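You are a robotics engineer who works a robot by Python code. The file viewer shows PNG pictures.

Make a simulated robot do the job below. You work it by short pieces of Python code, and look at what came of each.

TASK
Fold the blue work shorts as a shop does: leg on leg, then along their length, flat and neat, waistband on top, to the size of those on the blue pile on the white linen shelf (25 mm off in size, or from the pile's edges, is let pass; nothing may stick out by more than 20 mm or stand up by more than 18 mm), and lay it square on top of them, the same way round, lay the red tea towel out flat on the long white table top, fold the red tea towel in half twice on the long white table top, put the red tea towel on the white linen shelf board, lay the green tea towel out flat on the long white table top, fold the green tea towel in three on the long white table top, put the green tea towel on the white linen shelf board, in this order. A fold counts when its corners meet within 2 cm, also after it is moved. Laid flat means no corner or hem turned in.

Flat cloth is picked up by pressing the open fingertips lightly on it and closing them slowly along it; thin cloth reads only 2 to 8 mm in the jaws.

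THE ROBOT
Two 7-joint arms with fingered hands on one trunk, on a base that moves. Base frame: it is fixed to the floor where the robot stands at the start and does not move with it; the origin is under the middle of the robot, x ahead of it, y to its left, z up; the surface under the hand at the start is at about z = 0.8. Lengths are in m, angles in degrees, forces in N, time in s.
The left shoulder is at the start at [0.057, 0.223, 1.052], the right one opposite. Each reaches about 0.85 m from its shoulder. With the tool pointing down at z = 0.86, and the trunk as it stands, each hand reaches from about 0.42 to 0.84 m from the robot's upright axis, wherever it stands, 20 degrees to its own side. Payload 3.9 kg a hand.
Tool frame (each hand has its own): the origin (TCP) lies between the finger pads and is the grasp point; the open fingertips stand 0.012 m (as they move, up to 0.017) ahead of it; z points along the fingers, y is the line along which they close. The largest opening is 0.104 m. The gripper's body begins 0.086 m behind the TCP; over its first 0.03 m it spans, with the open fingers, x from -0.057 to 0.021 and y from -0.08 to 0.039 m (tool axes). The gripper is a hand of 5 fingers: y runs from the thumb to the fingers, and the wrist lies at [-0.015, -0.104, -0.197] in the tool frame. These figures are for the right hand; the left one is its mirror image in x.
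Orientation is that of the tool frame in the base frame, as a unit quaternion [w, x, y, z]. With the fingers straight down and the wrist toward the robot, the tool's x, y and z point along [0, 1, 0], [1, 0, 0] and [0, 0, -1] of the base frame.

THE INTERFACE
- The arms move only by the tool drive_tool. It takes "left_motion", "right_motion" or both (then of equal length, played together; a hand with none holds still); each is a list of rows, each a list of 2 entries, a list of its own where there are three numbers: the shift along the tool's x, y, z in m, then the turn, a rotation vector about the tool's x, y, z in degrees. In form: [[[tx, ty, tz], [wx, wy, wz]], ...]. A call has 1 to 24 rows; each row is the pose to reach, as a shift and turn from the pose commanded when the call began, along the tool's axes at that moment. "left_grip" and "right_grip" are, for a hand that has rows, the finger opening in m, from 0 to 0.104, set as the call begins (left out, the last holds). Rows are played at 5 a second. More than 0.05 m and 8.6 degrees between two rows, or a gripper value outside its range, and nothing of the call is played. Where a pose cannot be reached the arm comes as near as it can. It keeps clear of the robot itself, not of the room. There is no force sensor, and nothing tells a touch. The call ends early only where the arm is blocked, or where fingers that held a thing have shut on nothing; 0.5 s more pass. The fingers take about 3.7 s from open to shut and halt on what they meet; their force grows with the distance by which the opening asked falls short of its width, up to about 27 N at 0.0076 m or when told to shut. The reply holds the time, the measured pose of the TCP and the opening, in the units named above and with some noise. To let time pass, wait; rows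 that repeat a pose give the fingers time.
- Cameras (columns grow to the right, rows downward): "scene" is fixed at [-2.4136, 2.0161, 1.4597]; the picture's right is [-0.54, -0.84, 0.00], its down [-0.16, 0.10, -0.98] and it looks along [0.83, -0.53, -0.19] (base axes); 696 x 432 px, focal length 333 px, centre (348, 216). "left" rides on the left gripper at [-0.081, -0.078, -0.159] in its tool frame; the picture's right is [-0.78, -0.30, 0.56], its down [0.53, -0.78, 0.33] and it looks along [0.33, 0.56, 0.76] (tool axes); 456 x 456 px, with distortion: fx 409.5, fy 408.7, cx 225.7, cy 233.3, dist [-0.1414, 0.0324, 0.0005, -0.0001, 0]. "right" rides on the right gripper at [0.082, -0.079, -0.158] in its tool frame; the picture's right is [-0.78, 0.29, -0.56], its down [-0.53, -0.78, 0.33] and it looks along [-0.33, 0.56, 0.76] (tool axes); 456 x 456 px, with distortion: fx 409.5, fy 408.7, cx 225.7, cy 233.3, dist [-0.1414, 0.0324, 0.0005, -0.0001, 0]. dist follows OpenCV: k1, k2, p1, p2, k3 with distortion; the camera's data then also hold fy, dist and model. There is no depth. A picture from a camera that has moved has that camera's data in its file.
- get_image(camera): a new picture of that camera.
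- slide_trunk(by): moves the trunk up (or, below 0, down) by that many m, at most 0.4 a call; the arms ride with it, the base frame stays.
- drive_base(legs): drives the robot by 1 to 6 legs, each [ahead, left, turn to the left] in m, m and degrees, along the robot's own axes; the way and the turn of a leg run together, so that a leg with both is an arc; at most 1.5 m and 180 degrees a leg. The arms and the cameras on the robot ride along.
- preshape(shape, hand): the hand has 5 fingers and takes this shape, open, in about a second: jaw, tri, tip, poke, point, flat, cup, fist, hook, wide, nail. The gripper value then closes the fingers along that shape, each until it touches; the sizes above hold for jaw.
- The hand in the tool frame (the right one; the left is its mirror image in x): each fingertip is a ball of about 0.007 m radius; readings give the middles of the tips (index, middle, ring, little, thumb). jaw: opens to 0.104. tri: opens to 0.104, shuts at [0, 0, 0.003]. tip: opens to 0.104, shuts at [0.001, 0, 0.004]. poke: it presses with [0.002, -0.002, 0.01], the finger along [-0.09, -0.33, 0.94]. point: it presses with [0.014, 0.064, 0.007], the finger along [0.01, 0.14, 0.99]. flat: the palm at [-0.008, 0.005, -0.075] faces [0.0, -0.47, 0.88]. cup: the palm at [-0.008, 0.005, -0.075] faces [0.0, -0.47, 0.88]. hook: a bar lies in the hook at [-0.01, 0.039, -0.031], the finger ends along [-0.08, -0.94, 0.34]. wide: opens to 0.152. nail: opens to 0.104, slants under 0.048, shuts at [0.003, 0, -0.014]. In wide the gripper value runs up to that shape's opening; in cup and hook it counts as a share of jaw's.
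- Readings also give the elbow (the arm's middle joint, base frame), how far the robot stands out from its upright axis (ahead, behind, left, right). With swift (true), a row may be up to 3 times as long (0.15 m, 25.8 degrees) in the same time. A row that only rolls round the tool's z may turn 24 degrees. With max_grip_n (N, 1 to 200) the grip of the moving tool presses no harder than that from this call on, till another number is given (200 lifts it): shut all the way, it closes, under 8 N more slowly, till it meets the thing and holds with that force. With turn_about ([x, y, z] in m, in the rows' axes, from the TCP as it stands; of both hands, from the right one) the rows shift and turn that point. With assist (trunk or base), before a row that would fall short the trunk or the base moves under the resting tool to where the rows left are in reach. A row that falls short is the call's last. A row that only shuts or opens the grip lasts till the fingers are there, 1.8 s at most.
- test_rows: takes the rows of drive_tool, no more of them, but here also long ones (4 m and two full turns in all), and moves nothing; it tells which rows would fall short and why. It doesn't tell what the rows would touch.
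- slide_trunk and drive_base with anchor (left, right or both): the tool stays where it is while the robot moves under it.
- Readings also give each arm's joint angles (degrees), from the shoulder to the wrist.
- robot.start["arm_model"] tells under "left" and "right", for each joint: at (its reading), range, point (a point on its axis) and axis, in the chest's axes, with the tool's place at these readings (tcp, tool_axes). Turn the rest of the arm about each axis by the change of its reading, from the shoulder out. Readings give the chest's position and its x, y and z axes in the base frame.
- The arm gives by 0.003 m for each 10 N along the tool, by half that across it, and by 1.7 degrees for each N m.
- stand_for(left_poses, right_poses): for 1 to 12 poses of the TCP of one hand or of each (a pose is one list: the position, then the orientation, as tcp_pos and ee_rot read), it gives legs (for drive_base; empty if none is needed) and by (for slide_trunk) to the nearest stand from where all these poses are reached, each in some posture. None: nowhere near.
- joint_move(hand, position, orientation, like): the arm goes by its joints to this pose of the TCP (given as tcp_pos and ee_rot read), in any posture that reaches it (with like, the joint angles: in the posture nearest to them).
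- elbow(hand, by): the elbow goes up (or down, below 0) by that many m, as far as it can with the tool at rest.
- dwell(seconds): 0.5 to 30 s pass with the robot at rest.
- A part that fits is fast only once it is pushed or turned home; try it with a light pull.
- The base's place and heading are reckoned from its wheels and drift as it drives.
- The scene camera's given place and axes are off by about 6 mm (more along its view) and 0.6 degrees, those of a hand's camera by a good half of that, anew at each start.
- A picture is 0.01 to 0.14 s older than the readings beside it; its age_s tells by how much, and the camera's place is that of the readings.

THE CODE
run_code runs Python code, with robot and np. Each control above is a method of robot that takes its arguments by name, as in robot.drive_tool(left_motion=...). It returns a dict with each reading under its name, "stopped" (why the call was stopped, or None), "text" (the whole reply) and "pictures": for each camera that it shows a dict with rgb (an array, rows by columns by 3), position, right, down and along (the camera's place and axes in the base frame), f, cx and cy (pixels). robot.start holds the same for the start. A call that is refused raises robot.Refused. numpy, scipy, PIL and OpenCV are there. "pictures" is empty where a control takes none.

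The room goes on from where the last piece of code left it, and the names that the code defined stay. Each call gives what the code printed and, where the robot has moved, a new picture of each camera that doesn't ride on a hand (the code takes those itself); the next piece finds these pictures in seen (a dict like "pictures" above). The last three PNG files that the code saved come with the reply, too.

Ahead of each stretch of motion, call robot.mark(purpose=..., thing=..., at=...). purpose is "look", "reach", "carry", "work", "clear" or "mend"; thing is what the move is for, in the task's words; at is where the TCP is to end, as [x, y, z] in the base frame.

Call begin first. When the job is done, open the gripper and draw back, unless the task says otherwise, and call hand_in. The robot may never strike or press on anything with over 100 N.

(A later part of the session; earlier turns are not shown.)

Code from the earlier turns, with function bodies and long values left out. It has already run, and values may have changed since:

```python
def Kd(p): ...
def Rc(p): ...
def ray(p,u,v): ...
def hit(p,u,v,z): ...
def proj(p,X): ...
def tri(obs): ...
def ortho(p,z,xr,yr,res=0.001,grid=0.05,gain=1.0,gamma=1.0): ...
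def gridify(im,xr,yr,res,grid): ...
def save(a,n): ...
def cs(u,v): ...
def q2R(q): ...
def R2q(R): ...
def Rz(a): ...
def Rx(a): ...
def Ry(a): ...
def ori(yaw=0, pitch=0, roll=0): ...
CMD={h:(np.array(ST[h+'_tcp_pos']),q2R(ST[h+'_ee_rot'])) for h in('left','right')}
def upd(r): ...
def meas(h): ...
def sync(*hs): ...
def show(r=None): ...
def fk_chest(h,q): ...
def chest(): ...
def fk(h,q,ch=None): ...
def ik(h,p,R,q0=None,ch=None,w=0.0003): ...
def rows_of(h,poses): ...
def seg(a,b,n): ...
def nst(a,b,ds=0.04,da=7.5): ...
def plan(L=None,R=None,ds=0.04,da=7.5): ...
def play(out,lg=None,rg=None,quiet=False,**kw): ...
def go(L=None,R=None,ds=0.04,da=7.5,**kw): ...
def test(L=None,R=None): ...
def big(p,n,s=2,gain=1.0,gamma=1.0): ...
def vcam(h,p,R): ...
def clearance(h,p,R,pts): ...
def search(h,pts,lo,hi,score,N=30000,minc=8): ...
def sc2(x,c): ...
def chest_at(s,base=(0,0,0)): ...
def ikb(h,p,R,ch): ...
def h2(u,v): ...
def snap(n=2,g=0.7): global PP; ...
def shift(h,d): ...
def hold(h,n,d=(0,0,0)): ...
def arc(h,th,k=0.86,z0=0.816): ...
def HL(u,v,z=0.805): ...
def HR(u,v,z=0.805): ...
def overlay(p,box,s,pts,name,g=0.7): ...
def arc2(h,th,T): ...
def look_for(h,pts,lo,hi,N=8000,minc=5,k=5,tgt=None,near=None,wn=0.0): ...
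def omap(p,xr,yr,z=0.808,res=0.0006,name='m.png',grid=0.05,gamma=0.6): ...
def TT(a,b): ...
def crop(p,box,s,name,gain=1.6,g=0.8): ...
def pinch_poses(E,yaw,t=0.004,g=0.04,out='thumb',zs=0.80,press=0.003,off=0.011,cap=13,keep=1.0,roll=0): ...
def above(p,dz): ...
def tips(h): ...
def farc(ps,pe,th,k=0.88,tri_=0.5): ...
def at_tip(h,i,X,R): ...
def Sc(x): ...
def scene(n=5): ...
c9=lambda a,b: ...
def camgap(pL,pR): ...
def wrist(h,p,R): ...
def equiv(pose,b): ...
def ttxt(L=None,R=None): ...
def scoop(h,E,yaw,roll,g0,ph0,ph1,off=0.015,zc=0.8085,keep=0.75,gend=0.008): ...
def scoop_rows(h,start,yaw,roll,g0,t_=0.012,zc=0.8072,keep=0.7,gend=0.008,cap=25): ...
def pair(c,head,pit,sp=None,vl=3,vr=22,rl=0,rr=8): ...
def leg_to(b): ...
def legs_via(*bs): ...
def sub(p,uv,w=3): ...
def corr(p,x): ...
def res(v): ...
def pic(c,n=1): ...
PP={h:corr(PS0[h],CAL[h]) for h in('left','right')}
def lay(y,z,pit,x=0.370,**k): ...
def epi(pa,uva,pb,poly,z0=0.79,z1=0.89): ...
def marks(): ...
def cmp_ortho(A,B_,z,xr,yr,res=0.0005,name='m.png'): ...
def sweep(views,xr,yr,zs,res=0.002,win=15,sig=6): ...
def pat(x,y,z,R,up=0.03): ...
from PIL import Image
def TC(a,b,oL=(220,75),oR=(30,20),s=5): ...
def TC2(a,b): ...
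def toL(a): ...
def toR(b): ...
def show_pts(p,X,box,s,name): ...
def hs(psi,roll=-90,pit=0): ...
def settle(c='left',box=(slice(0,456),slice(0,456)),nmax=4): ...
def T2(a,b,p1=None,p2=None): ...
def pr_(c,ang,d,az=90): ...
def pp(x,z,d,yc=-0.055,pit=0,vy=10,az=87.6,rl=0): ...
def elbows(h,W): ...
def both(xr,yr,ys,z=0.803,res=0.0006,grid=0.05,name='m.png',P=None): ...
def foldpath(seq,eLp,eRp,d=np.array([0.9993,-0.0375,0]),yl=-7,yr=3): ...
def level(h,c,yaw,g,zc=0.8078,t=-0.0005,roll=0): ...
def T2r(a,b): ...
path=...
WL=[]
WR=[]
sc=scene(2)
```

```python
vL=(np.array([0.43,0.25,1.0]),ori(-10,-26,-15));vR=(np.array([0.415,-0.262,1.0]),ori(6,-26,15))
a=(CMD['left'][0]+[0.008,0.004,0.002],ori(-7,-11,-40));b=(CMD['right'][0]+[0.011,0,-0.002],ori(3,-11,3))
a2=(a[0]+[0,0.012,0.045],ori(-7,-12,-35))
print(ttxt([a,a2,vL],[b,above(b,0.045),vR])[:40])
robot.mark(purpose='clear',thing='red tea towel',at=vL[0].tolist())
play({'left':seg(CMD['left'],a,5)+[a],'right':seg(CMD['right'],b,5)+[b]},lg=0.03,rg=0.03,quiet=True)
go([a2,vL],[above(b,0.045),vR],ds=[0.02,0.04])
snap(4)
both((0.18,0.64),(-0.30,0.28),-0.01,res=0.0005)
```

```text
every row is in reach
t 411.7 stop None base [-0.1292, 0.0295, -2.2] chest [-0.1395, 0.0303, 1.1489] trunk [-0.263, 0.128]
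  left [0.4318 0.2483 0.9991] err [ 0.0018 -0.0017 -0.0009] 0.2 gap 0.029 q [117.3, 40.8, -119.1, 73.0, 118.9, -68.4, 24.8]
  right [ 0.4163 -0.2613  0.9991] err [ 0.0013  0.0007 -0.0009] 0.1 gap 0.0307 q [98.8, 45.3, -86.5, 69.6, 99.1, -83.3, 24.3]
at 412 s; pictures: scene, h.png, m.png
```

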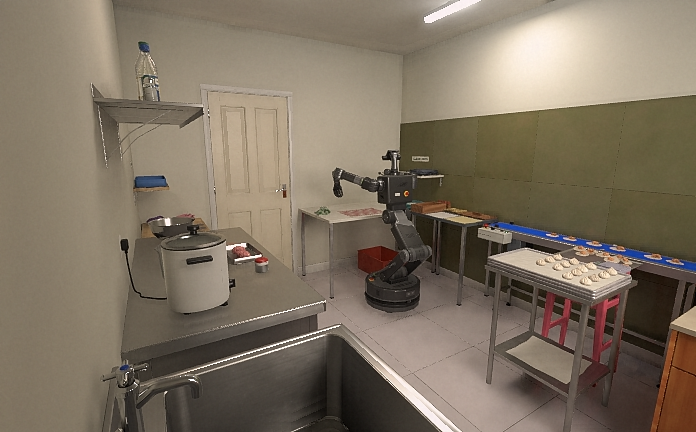

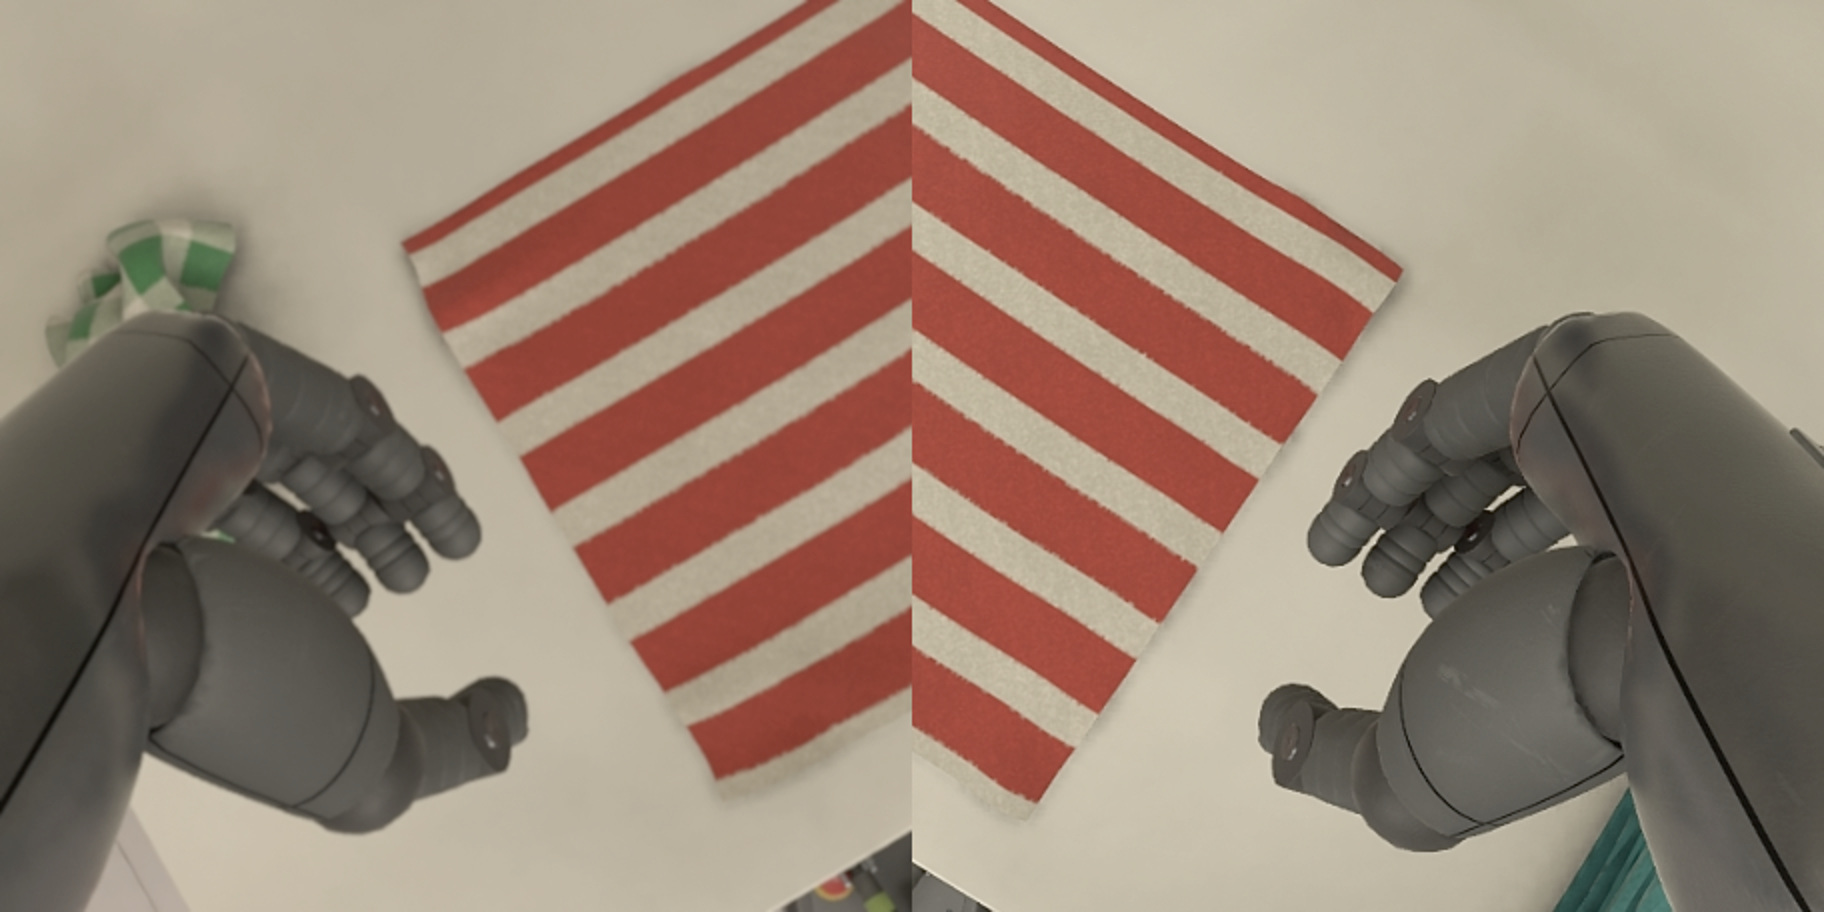

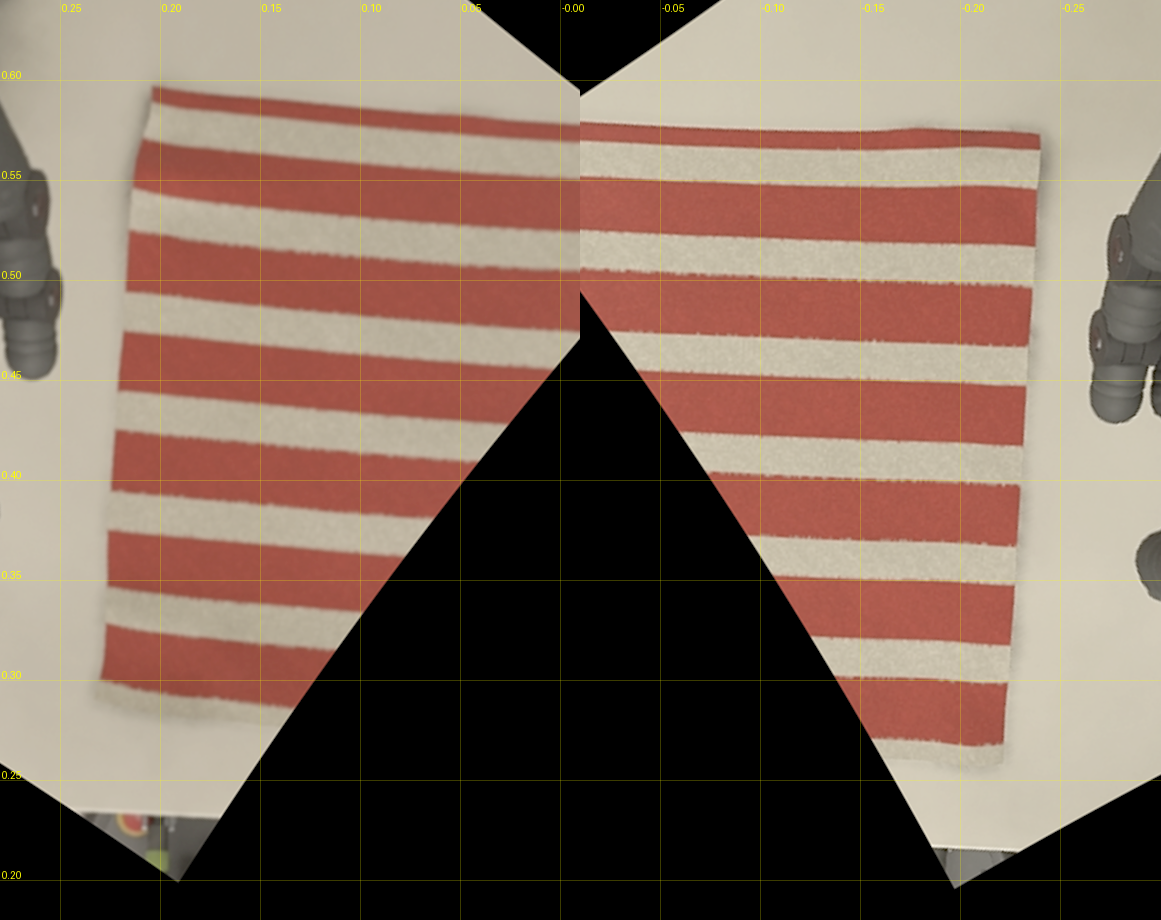

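```python
def xe(y): return 0.224+0.045*y
RL=ori(-4,-5,1);RR=ori(-1,-5,-1)
fL=np.array([0.342,0.212,0.8070]);fR=np.array([0.314,-0.205,0.8070])
pL0=at_tip('left',1,fL,RL);pR0=at_tip('right',1,fR,RR)
dL=np.array([-0.081,0.003,0]);dR=np.array([-0.072,0.003,0])
pL1=(pL0[0]+dL,RL);pR1=(pR0[0]+dR,RR)
def sand(y,yaw,pit=50,dx=0,dz=0,roll=0): return (np.array([xe(y)+dx,y,0.801+dz]),ori(yaw,pit,roll))
yL,yR=0.214,-0.198
aL=sand(yL,-5,dx=-0.045,dz=0.0);aR=sand(yR,0,dx=-0.045,dz=0.0)
print(ttxt([pL0,pL1,aL,sand(yL,-5,dx=-0.005)],[pR0,pR1,aR,sand(yR,0,dx=-0.005)])[:400])
print(ik('left',*aL),ik('right',*aR),ik('left',*pL1),ik('right',*pR1))
```

```text
every row is in reach
(array([  61.,   46., -144.,  129.,  -63., -112.,  121.]), 0.0, 0.0) (array([  51.,   56., -132.,  129.,  -69., -101.,  119.]), 0.0, 0.0) (array([  88.,   56., -115.,  135.,   32.,  -71.,   93.]), 0.0, 0.0) (array([ 68.,  62., -93., 136.,  31., -75.,  81.]), 0.0, 0.0)
at 412 s; pictures: scene
```

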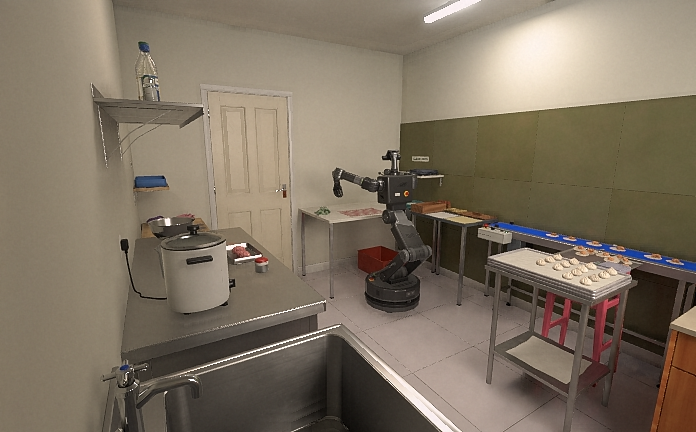

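```python
aL=sand(yL,-12,45,dx=-0.04,dz=0.0);aR=sand(yR,7,45,dx=-0.04,dz=0.0)
print(ik('left',*aL),ik('right',*aR),elbows('right',[pR0,pR1,aR]),elbows('left',[pL0,pL1,aL]))
robot.mark(purpose='work',thing='red tea towel',at=pL1[0].round(3).tolist())
go([above(pL0,0.03),above(pL0,0.008),pL0],[above(pR0,0.03),above(pR0,0.008),pR0],ds=[0.04,0.012,0.005],quiet=True)
print(tips('left'),tips('right'))
go([pL1,above(pL1,0.012),(pL1[0]+[-0.02,0.004,0.035],ori(-7,10,0))],[pR1,above(pR1,0.012),(pR1[0]+[-0.02,-0.002,0.035],ori(2,10,0))],ds=[0.012,0.012,0.02])
snap(2)
cmp_=np.concatenate([ortho(PP['left'],0.802,(0.16,0.36),(0.08,0.28),0.00025,0.02,gamma=0.6),ortho(PP['right'],0.802,(0.16,0.36),(-0.27,-0.07),0.00025,0.02,gamma=0.6)],1);save(cmp_,'m.png')
```

```text
(array([  62.,   56., -140.,  132.,  -65.,  -94.,  121.]), 0.0, 0.0) (array([  52.,   65., -128.,  132.,  -69.,  -85.,  120.]), 0.0, 0.0) [[0.061, -0.465, 1.075, 0.0], [0.033, -0.48, 1.072, 0.0], [-0.035, -0.492, 1.031, 0.0]] [[0.141, 0.482, 1.133, 0.0], [0.115, 0.505, 1.126, 0.0], [0.072, 0.513, 1.035, 0.0]]
[[0.3417 0.1925 0.8079]
 [0.3431 0.2101 0.8089]
 [0.3454 0.2266 0.8116]
 [0.3484 0.2393 0.825 ]
 [0.2978 0.2015 0.813 ]] [[ 0.3138 -0.187   0.8092]
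 [ 0.3144 -0.2046  0.8093]
 [ 0.3141 -0.2194  0.8123]
 [ 0.3165 -0.2356  0.8246]
 [ 0.2686 -0.1917  0.8133]]
t 417.2 stop None base [-0.1292, 0.0295, -2.2] chest [-0.1423, 0.0302, 1.1481] trunk [-0.263, 0.128]
  left [0.2272 0.2051 0.8392] err [ 0.0088 -0.0039 -0.0083] 5.1 gap 0.0295 q [93.8, 58.7, -124.0, 143.8, 17.5, -73.4, 100.4]
  right [ 0.2085 -0.19    0.8373] err [ 0.0085  0.0018 -0.0098] 6.5 gap 0.0323 q [76.3, 66.2, -104.1, 143.7, 19.8, -74.1, 88.5]
at 417 s; pictures: scene, h.png, m.png
```

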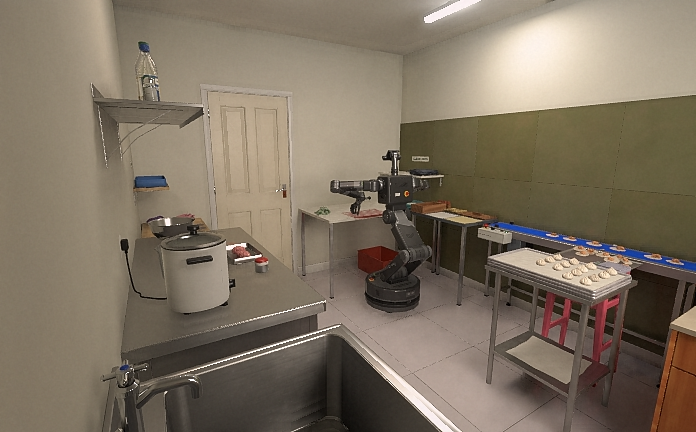

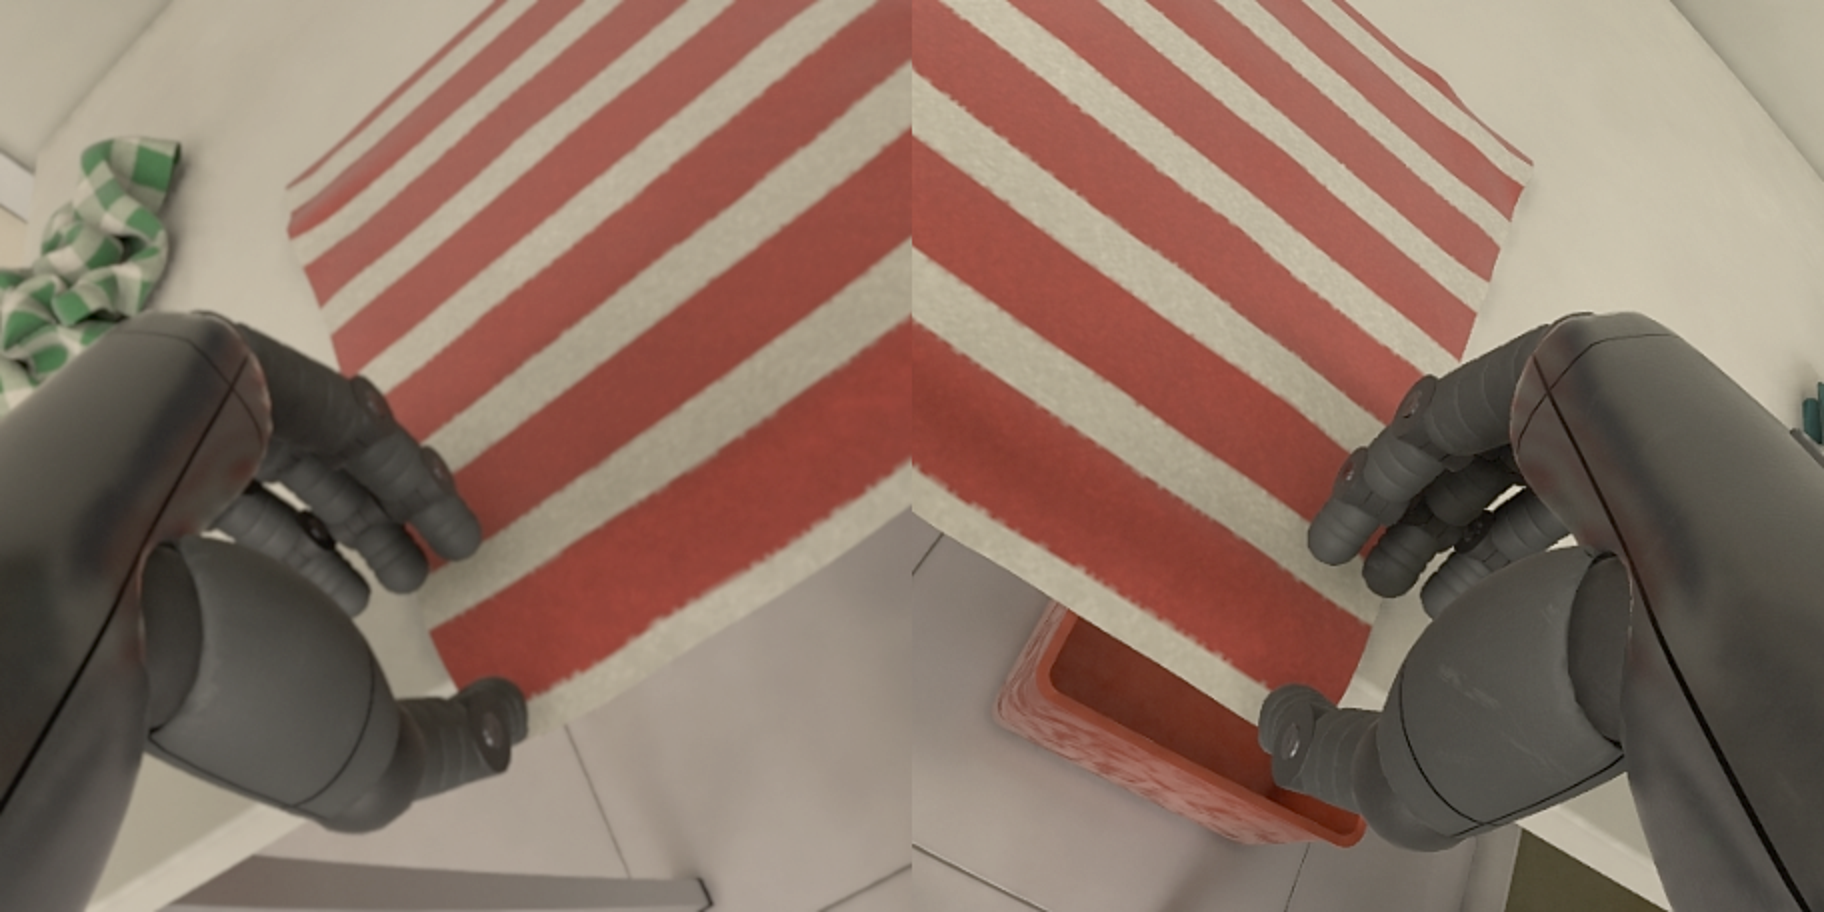

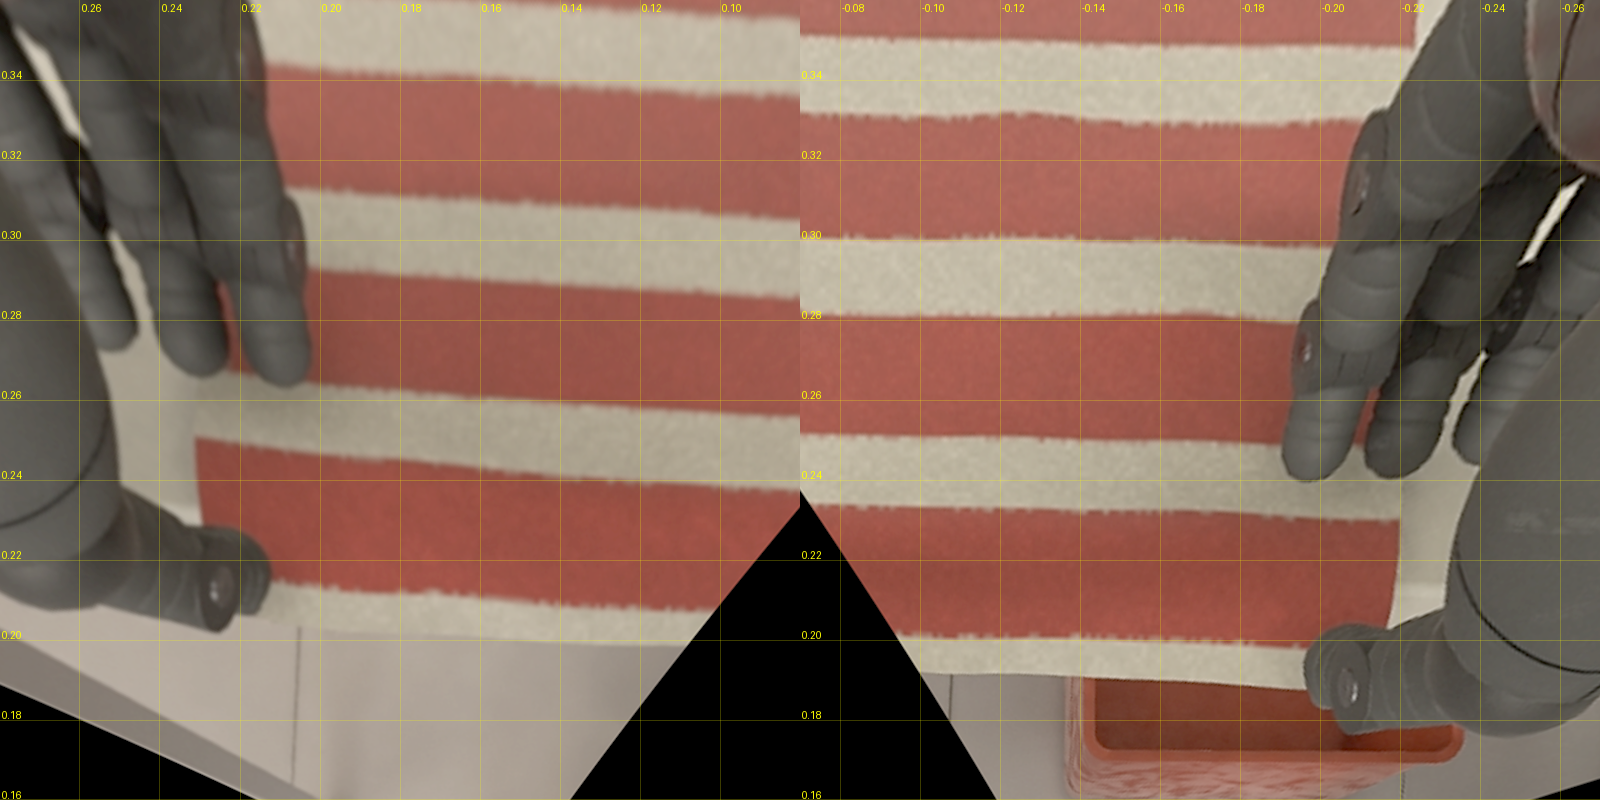

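```python
sync('left','right')
robot.mark(purpose='reach',thing='red tea towel',at=[0.226,0.213,0.808])
r_=robot.drive_base(legs=[[-0.06,0,0]]);upd(r_);sync('left','right');show()
yL,yR=0.213,-0.201
aL=sand(yL,-9,48,dx=-0.045,dz=0.0);aR=sand(yR,4,48,dx=-0.045,dz=0.0)
mL=(np.array([0.175,0.21,0.825]),ori(-8,28,0));mR=(np.array([0.157,-0.196,0.825]),ori(3,28,0))
def tfull(L,R,ds=0.04,da=7.5):
    p=plan(L,R,ds,da);n=len(next(iter(p.values())))
    if n>24: p={h:v[::int(np.ceil(n/23))]+[v[-1]] for h,v in p.items()}
    t=robot.test_rows(**{h+'_motion':rows_of(h,v) for h,v in p.items()})['text'];return t.split('\n')[0][:300]
print(tfull([mL,aL],[mR,aR]))
```

```text
t 418.9 stop None base [-0.1916, 0.0317, -2.5] chest [-0.2022, 0.0331, 1.1481] trunk [-0.263, 0.128]
  left [0.1672 0.2085 0.8393] err [0. 0. 0.] 0.0 gap 0.0295 q [93.8, 58.8, -124.0, 143.8, 17.6, -73.3, 100.3]
  right [ 0.149  -0.1874  0.8368] err [0. 0. 0.] 0.0 gap 0.0323 q [76.2, 66.1, -104.1, 143.6, 19.7, -74.0, 88.5]
left hand would fall short: row 1, 2, 3 (row 1: joint 4 at its end (1 is at the shoulder); short by 0.002 m and 4.0 degrees; another posture of the arm reaches the last pose; with assist the robot looks for a place from which the rows are in reach)
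at 419 s; pictures: scene
```

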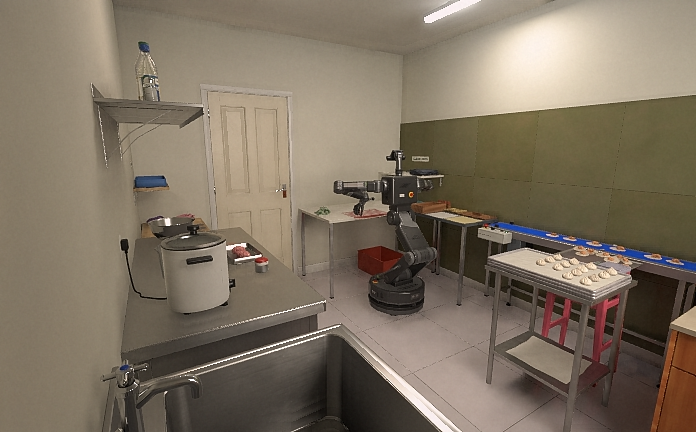

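```python
mL=(np.array([0.186,0.212,0.815]),ori(-9,14,0));mR=(np.array([0.168,-0.198,0.815]),ori(4,14,0))
m2L=(np.array([0.188,0.213,0.803]),ori(-9,30,0));m2R=(np.array([0.170,-0.2,0.803]),ori(4,30,0))
print(tfull([mL,m2L,aL],[mR,m2R,aR]))
print([ik('left',*w)[0] for w in (mL,m2L,aL)])
```

```text
every row is in reach
[array([  86.,   60., -127.,  140.,   -3.,  -70.,  104.]), array([  76.,   58., -133.,  136.,  -33.,  -79.,  116.]), array([  67.,   52., -138.,  127.,  -56.,  -94.,  124.])]
at 419 s; pictures: scene
```

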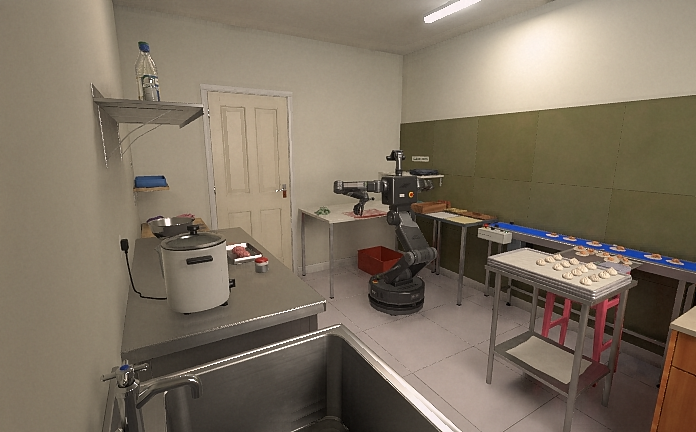

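```python
go([mL,m2L,aL],[mR,m2R,aR],da=8.3,lg=0.04,rg=0.04)
snap(2);print(tips('left'),tips('right'))
```

```text
t 421.5 stop None base [-0.1915, 0.0317, -2.5] chest [-0.203, 0.033, 1.148] trunk [-0.263, 0.128]
  left [0.1906 0.2137 0.7997] err [ 0.002   0.0007 -0.0013] 0.3 gap 0.0395 q [56.4, 57.0, -123.5, 126.5, -59.8, -86.1, 119.5]
  right [ 0.17   -0.2016  0.8002] err [ 0.     -0.0006 -0.0008] 0.2 gap 0.0408 q [47.1, 63.9, -113.1, 126.5, -64.5, -79.1, 120.1]
[[0.2106 0.2051 0.8166]
 [0.2132 0.2219 0.8174]
 [0.2146 0.2385 0.8196]
 [0.208  0.2534 0.83  ]
 [0.174  0.2163 0.7762]] [[ 0.1889 -0.1945  0.8183]
 [ 0.1921 -0.211   0.8174]
 [ 0.1899 -0.2278  0.8204]
 [ 0.1837 -0.2435  0.8299]
 [ 0.1532 -0.2025  0.7774]]
at 422 s; pictures: scene, h.png
```

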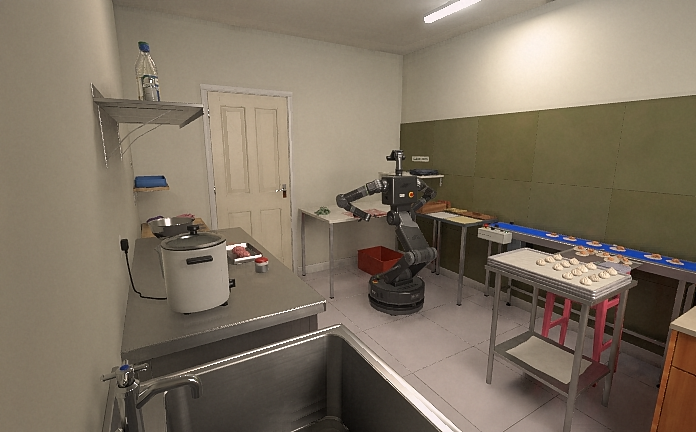

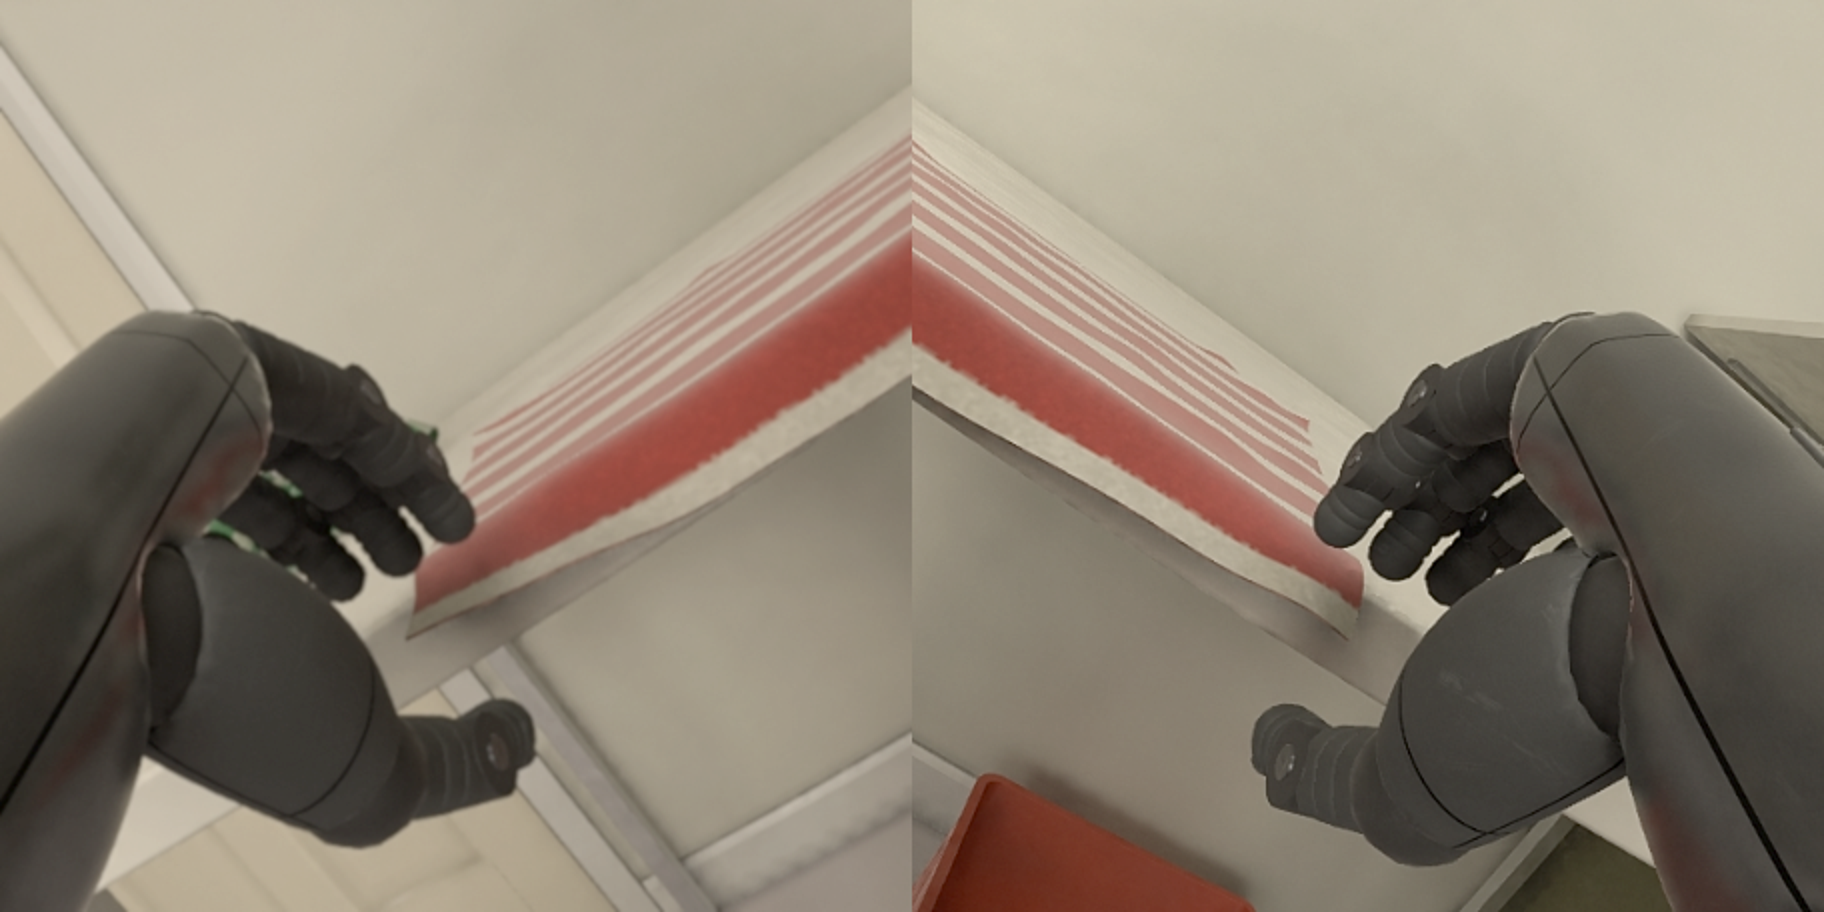

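```python
bL=sand(yL,-9,48,dx=-0.007,dz=-0.001);bR=sand(yR,4,48,dx=-0.007,dz=-0.001)
cL_=sand(yL,-9,48,dx=-0.009,dz=0.008);cR_=sand(yR,4,48,dx=-0.009,dz=0.008)
go([bL],[bR],ds=0.013,quiet=True)
snap(1);Image.open('h.png').save('h0.png')
play({'left':seg(bL,cL_,7)+[cL_]*2,'right':seg(bR,cR_,7)+[cR_]*2},lg=0.0,rg=0.0,max_grip_n=12)
SL=cL_[0].copy();SR=cR_[0].copy()
robot.mark(purpose='work',thing='red tea towel',at=[0.49,0.19,0.825])
go([(SL+[0.012,0,0.03],ori(-9,42,0))],[(SR+[0.012,0,0.03],ori(4,42,0))],ds=0.012)
snap(2)
```

```text
t 425.2 stop None base [-0.1915, 0.0317, -2.5] chest [-0.2032, 0.0331, 1.148] trunk [-0.263, 0.128]
  left [0.226  0.2139 0.8086] err [ 0.0014  0.0009 -0.0004] 0.3 gap 0.0 q [59.4, 57.4, -119.8, 124.6, -55.3, -80.8, 119.7]
  right [ 0.2052 -0.2017  0.8092] err [-0.0008 -0.0007  0.0002] 0.2 gap 0.0 q [50.0, 63.3, -109.3, 124.7, -59.4, -74.5, 119.4]
t 426.6 stop None base [-0.1915, 0.0317, -2.5] chest [-0.2027, 0.0331, 1.1483] trunk [-0.263, 0.128]
  left [0.2386 0.2136 0.8387] err [ 0.002   0.0006 -0.0003] 0.3 gap 0.0 q [65.6, 61.3, -116.7, 131.1, -43.1, -74.7, 113.5]
  right [ 0.218  -0.2019  0.8389] err [ 0.     -0.0009 -0.0001] 0.1 gap 0.0 q [57.7, 66.6, -107.9, 131.5, -45.2, -69.5, 112.2]
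at 427 s; pictures: scene, h0.png, h.png
```

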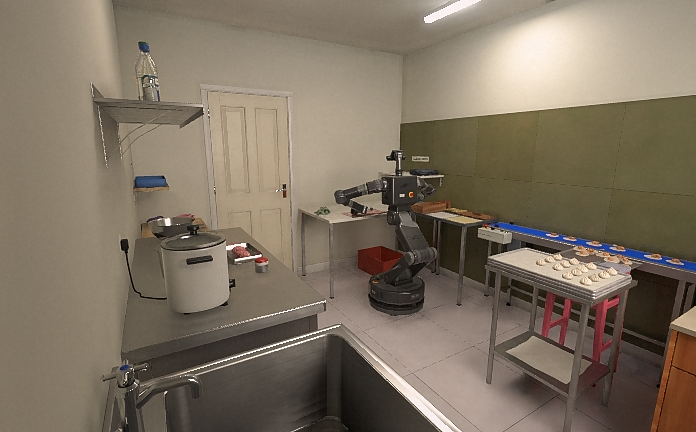

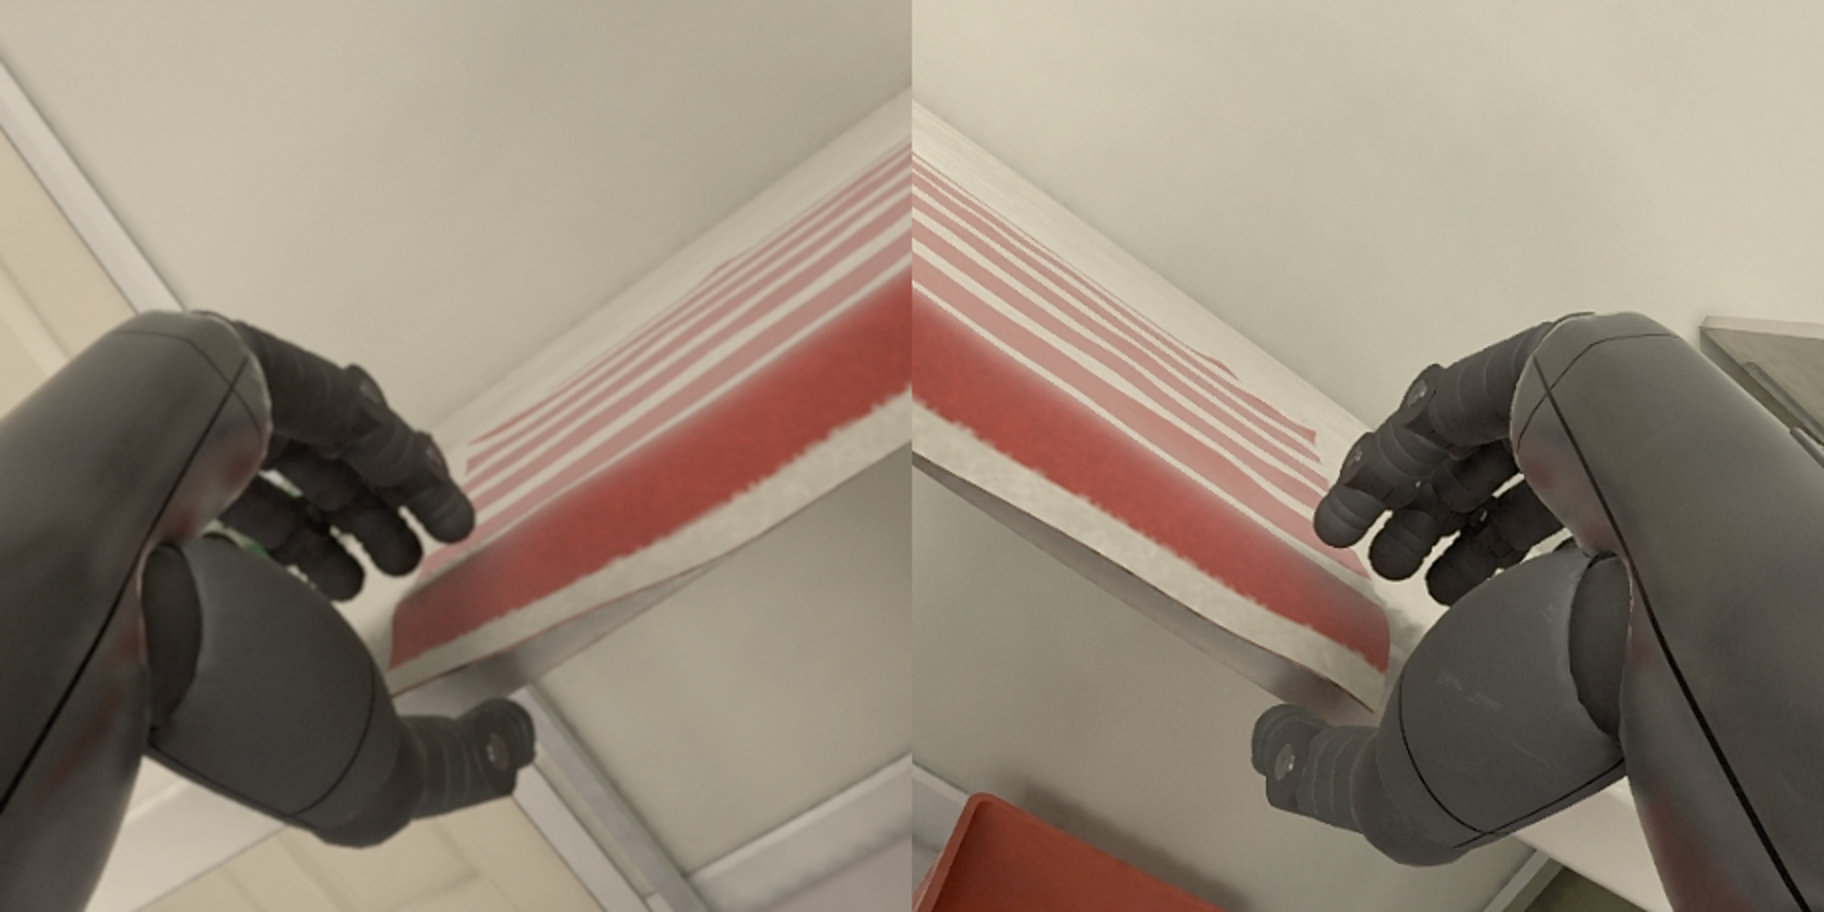

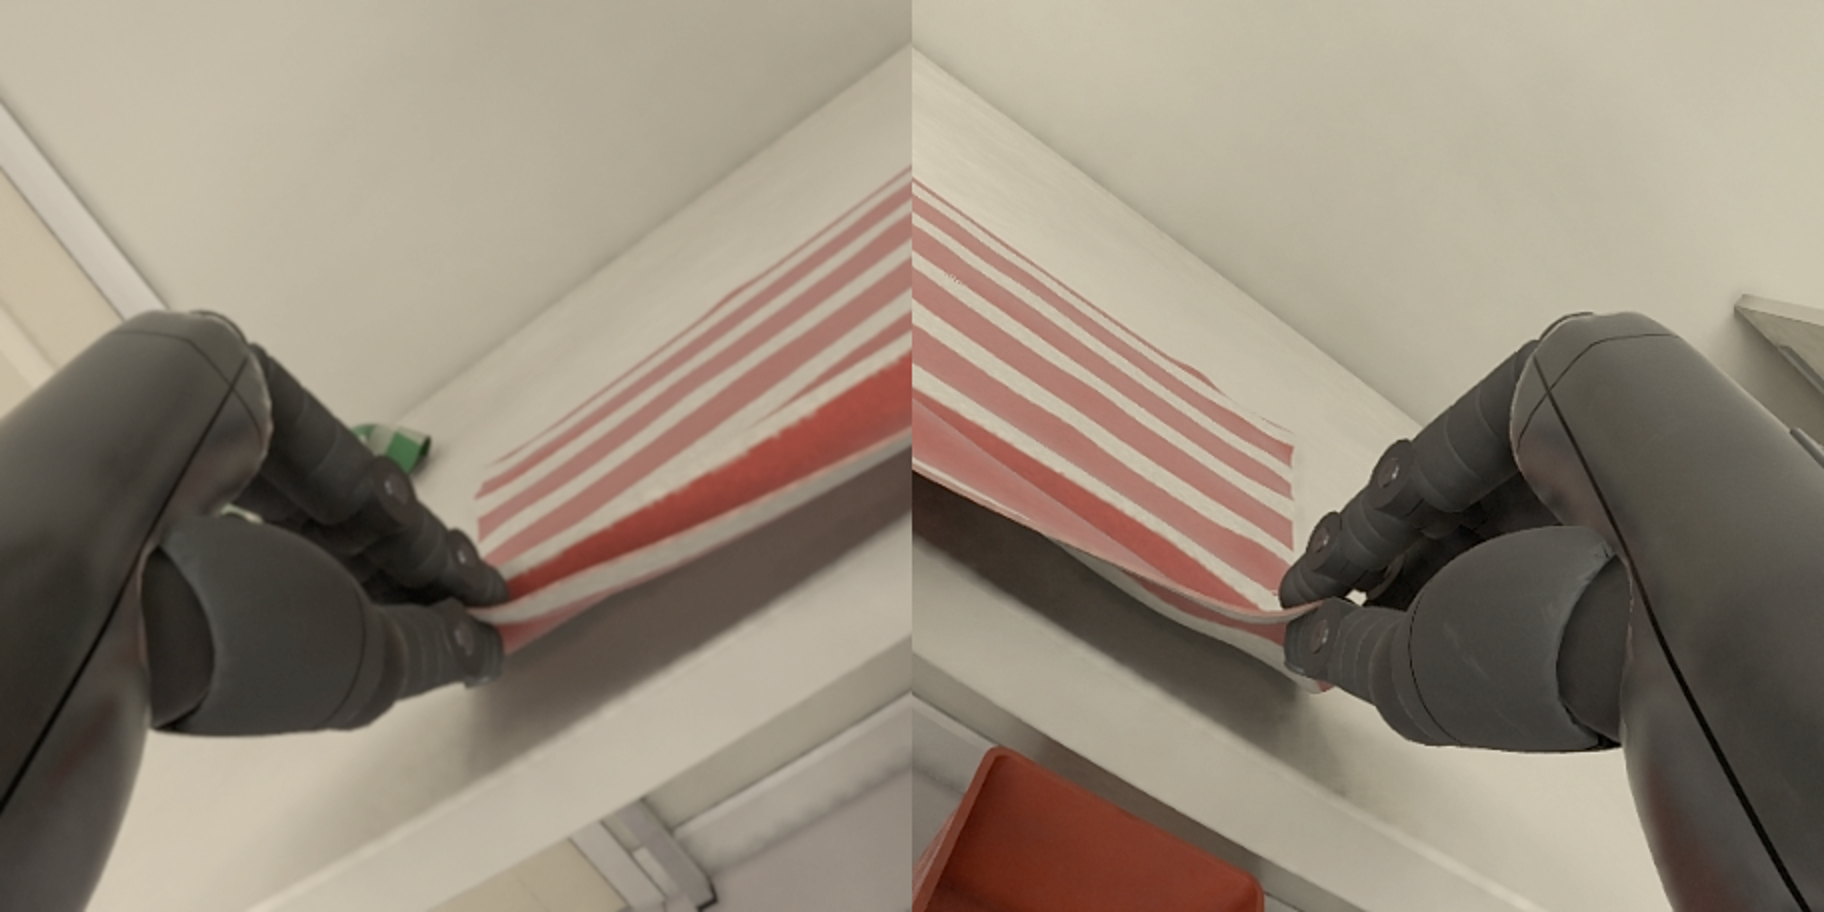

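```python
import inspect
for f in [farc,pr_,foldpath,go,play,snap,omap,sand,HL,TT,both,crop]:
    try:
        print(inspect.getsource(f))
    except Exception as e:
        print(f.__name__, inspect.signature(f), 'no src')
show()
snap('h')
scene('s')
```

```text
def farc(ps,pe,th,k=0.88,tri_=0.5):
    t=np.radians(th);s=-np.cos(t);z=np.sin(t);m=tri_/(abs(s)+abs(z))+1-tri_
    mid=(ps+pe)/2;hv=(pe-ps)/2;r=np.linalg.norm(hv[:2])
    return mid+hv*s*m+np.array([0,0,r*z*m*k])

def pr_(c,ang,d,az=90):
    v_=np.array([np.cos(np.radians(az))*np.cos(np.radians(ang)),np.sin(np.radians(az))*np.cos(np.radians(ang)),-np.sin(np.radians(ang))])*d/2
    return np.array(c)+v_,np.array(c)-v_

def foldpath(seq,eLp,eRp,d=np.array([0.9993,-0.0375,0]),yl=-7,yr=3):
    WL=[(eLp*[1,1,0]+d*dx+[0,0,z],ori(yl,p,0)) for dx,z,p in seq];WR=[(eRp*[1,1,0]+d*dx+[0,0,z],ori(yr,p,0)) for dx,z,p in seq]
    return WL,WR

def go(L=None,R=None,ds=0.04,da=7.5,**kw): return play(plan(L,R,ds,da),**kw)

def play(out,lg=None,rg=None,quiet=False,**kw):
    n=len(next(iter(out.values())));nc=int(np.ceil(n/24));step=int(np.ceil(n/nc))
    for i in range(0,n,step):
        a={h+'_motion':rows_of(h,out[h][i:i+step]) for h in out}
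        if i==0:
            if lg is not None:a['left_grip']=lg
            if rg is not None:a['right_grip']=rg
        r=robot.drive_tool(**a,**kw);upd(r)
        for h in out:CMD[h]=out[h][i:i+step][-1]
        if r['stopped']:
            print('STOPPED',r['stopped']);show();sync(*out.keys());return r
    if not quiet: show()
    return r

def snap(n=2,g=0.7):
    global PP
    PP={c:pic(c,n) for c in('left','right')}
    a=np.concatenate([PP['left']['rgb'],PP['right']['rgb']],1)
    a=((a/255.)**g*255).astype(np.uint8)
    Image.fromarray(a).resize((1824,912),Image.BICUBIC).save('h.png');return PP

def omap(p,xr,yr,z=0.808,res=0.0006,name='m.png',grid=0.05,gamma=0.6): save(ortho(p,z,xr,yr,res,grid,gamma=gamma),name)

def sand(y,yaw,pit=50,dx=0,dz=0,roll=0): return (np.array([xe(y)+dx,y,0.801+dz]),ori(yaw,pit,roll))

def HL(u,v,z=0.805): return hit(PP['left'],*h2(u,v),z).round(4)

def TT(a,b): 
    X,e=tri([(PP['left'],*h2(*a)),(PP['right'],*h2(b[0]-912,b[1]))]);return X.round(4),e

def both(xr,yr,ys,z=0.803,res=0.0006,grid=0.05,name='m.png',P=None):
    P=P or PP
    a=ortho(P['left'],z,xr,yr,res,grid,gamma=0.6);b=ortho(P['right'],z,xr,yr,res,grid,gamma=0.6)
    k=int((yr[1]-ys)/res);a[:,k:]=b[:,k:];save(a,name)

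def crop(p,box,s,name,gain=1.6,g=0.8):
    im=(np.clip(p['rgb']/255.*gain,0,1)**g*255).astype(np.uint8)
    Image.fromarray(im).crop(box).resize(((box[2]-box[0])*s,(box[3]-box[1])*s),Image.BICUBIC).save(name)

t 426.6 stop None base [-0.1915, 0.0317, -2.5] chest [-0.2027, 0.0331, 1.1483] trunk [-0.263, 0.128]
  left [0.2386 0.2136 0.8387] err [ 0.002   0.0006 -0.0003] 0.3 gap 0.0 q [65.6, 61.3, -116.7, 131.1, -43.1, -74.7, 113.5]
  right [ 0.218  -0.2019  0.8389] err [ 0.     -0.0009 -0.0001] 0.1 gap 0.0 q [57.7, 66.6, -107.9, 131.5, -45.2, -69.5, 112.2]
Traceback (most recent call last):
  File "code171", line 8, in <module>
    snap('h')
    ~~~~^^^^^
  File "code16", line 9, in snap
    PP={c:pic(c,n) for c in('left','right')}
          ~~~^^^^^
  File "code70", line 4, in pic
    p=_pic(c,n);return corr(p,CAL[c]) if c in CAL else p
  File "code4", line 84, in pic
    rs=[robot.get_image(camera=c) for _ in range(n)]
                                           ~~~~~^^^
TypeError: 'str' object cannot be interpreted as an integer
at 427 s; pictures: none, as the robot has not moved
```

```python
snap(2)
scene(2)
```

```text
at 427 s; pictures: h.png
```

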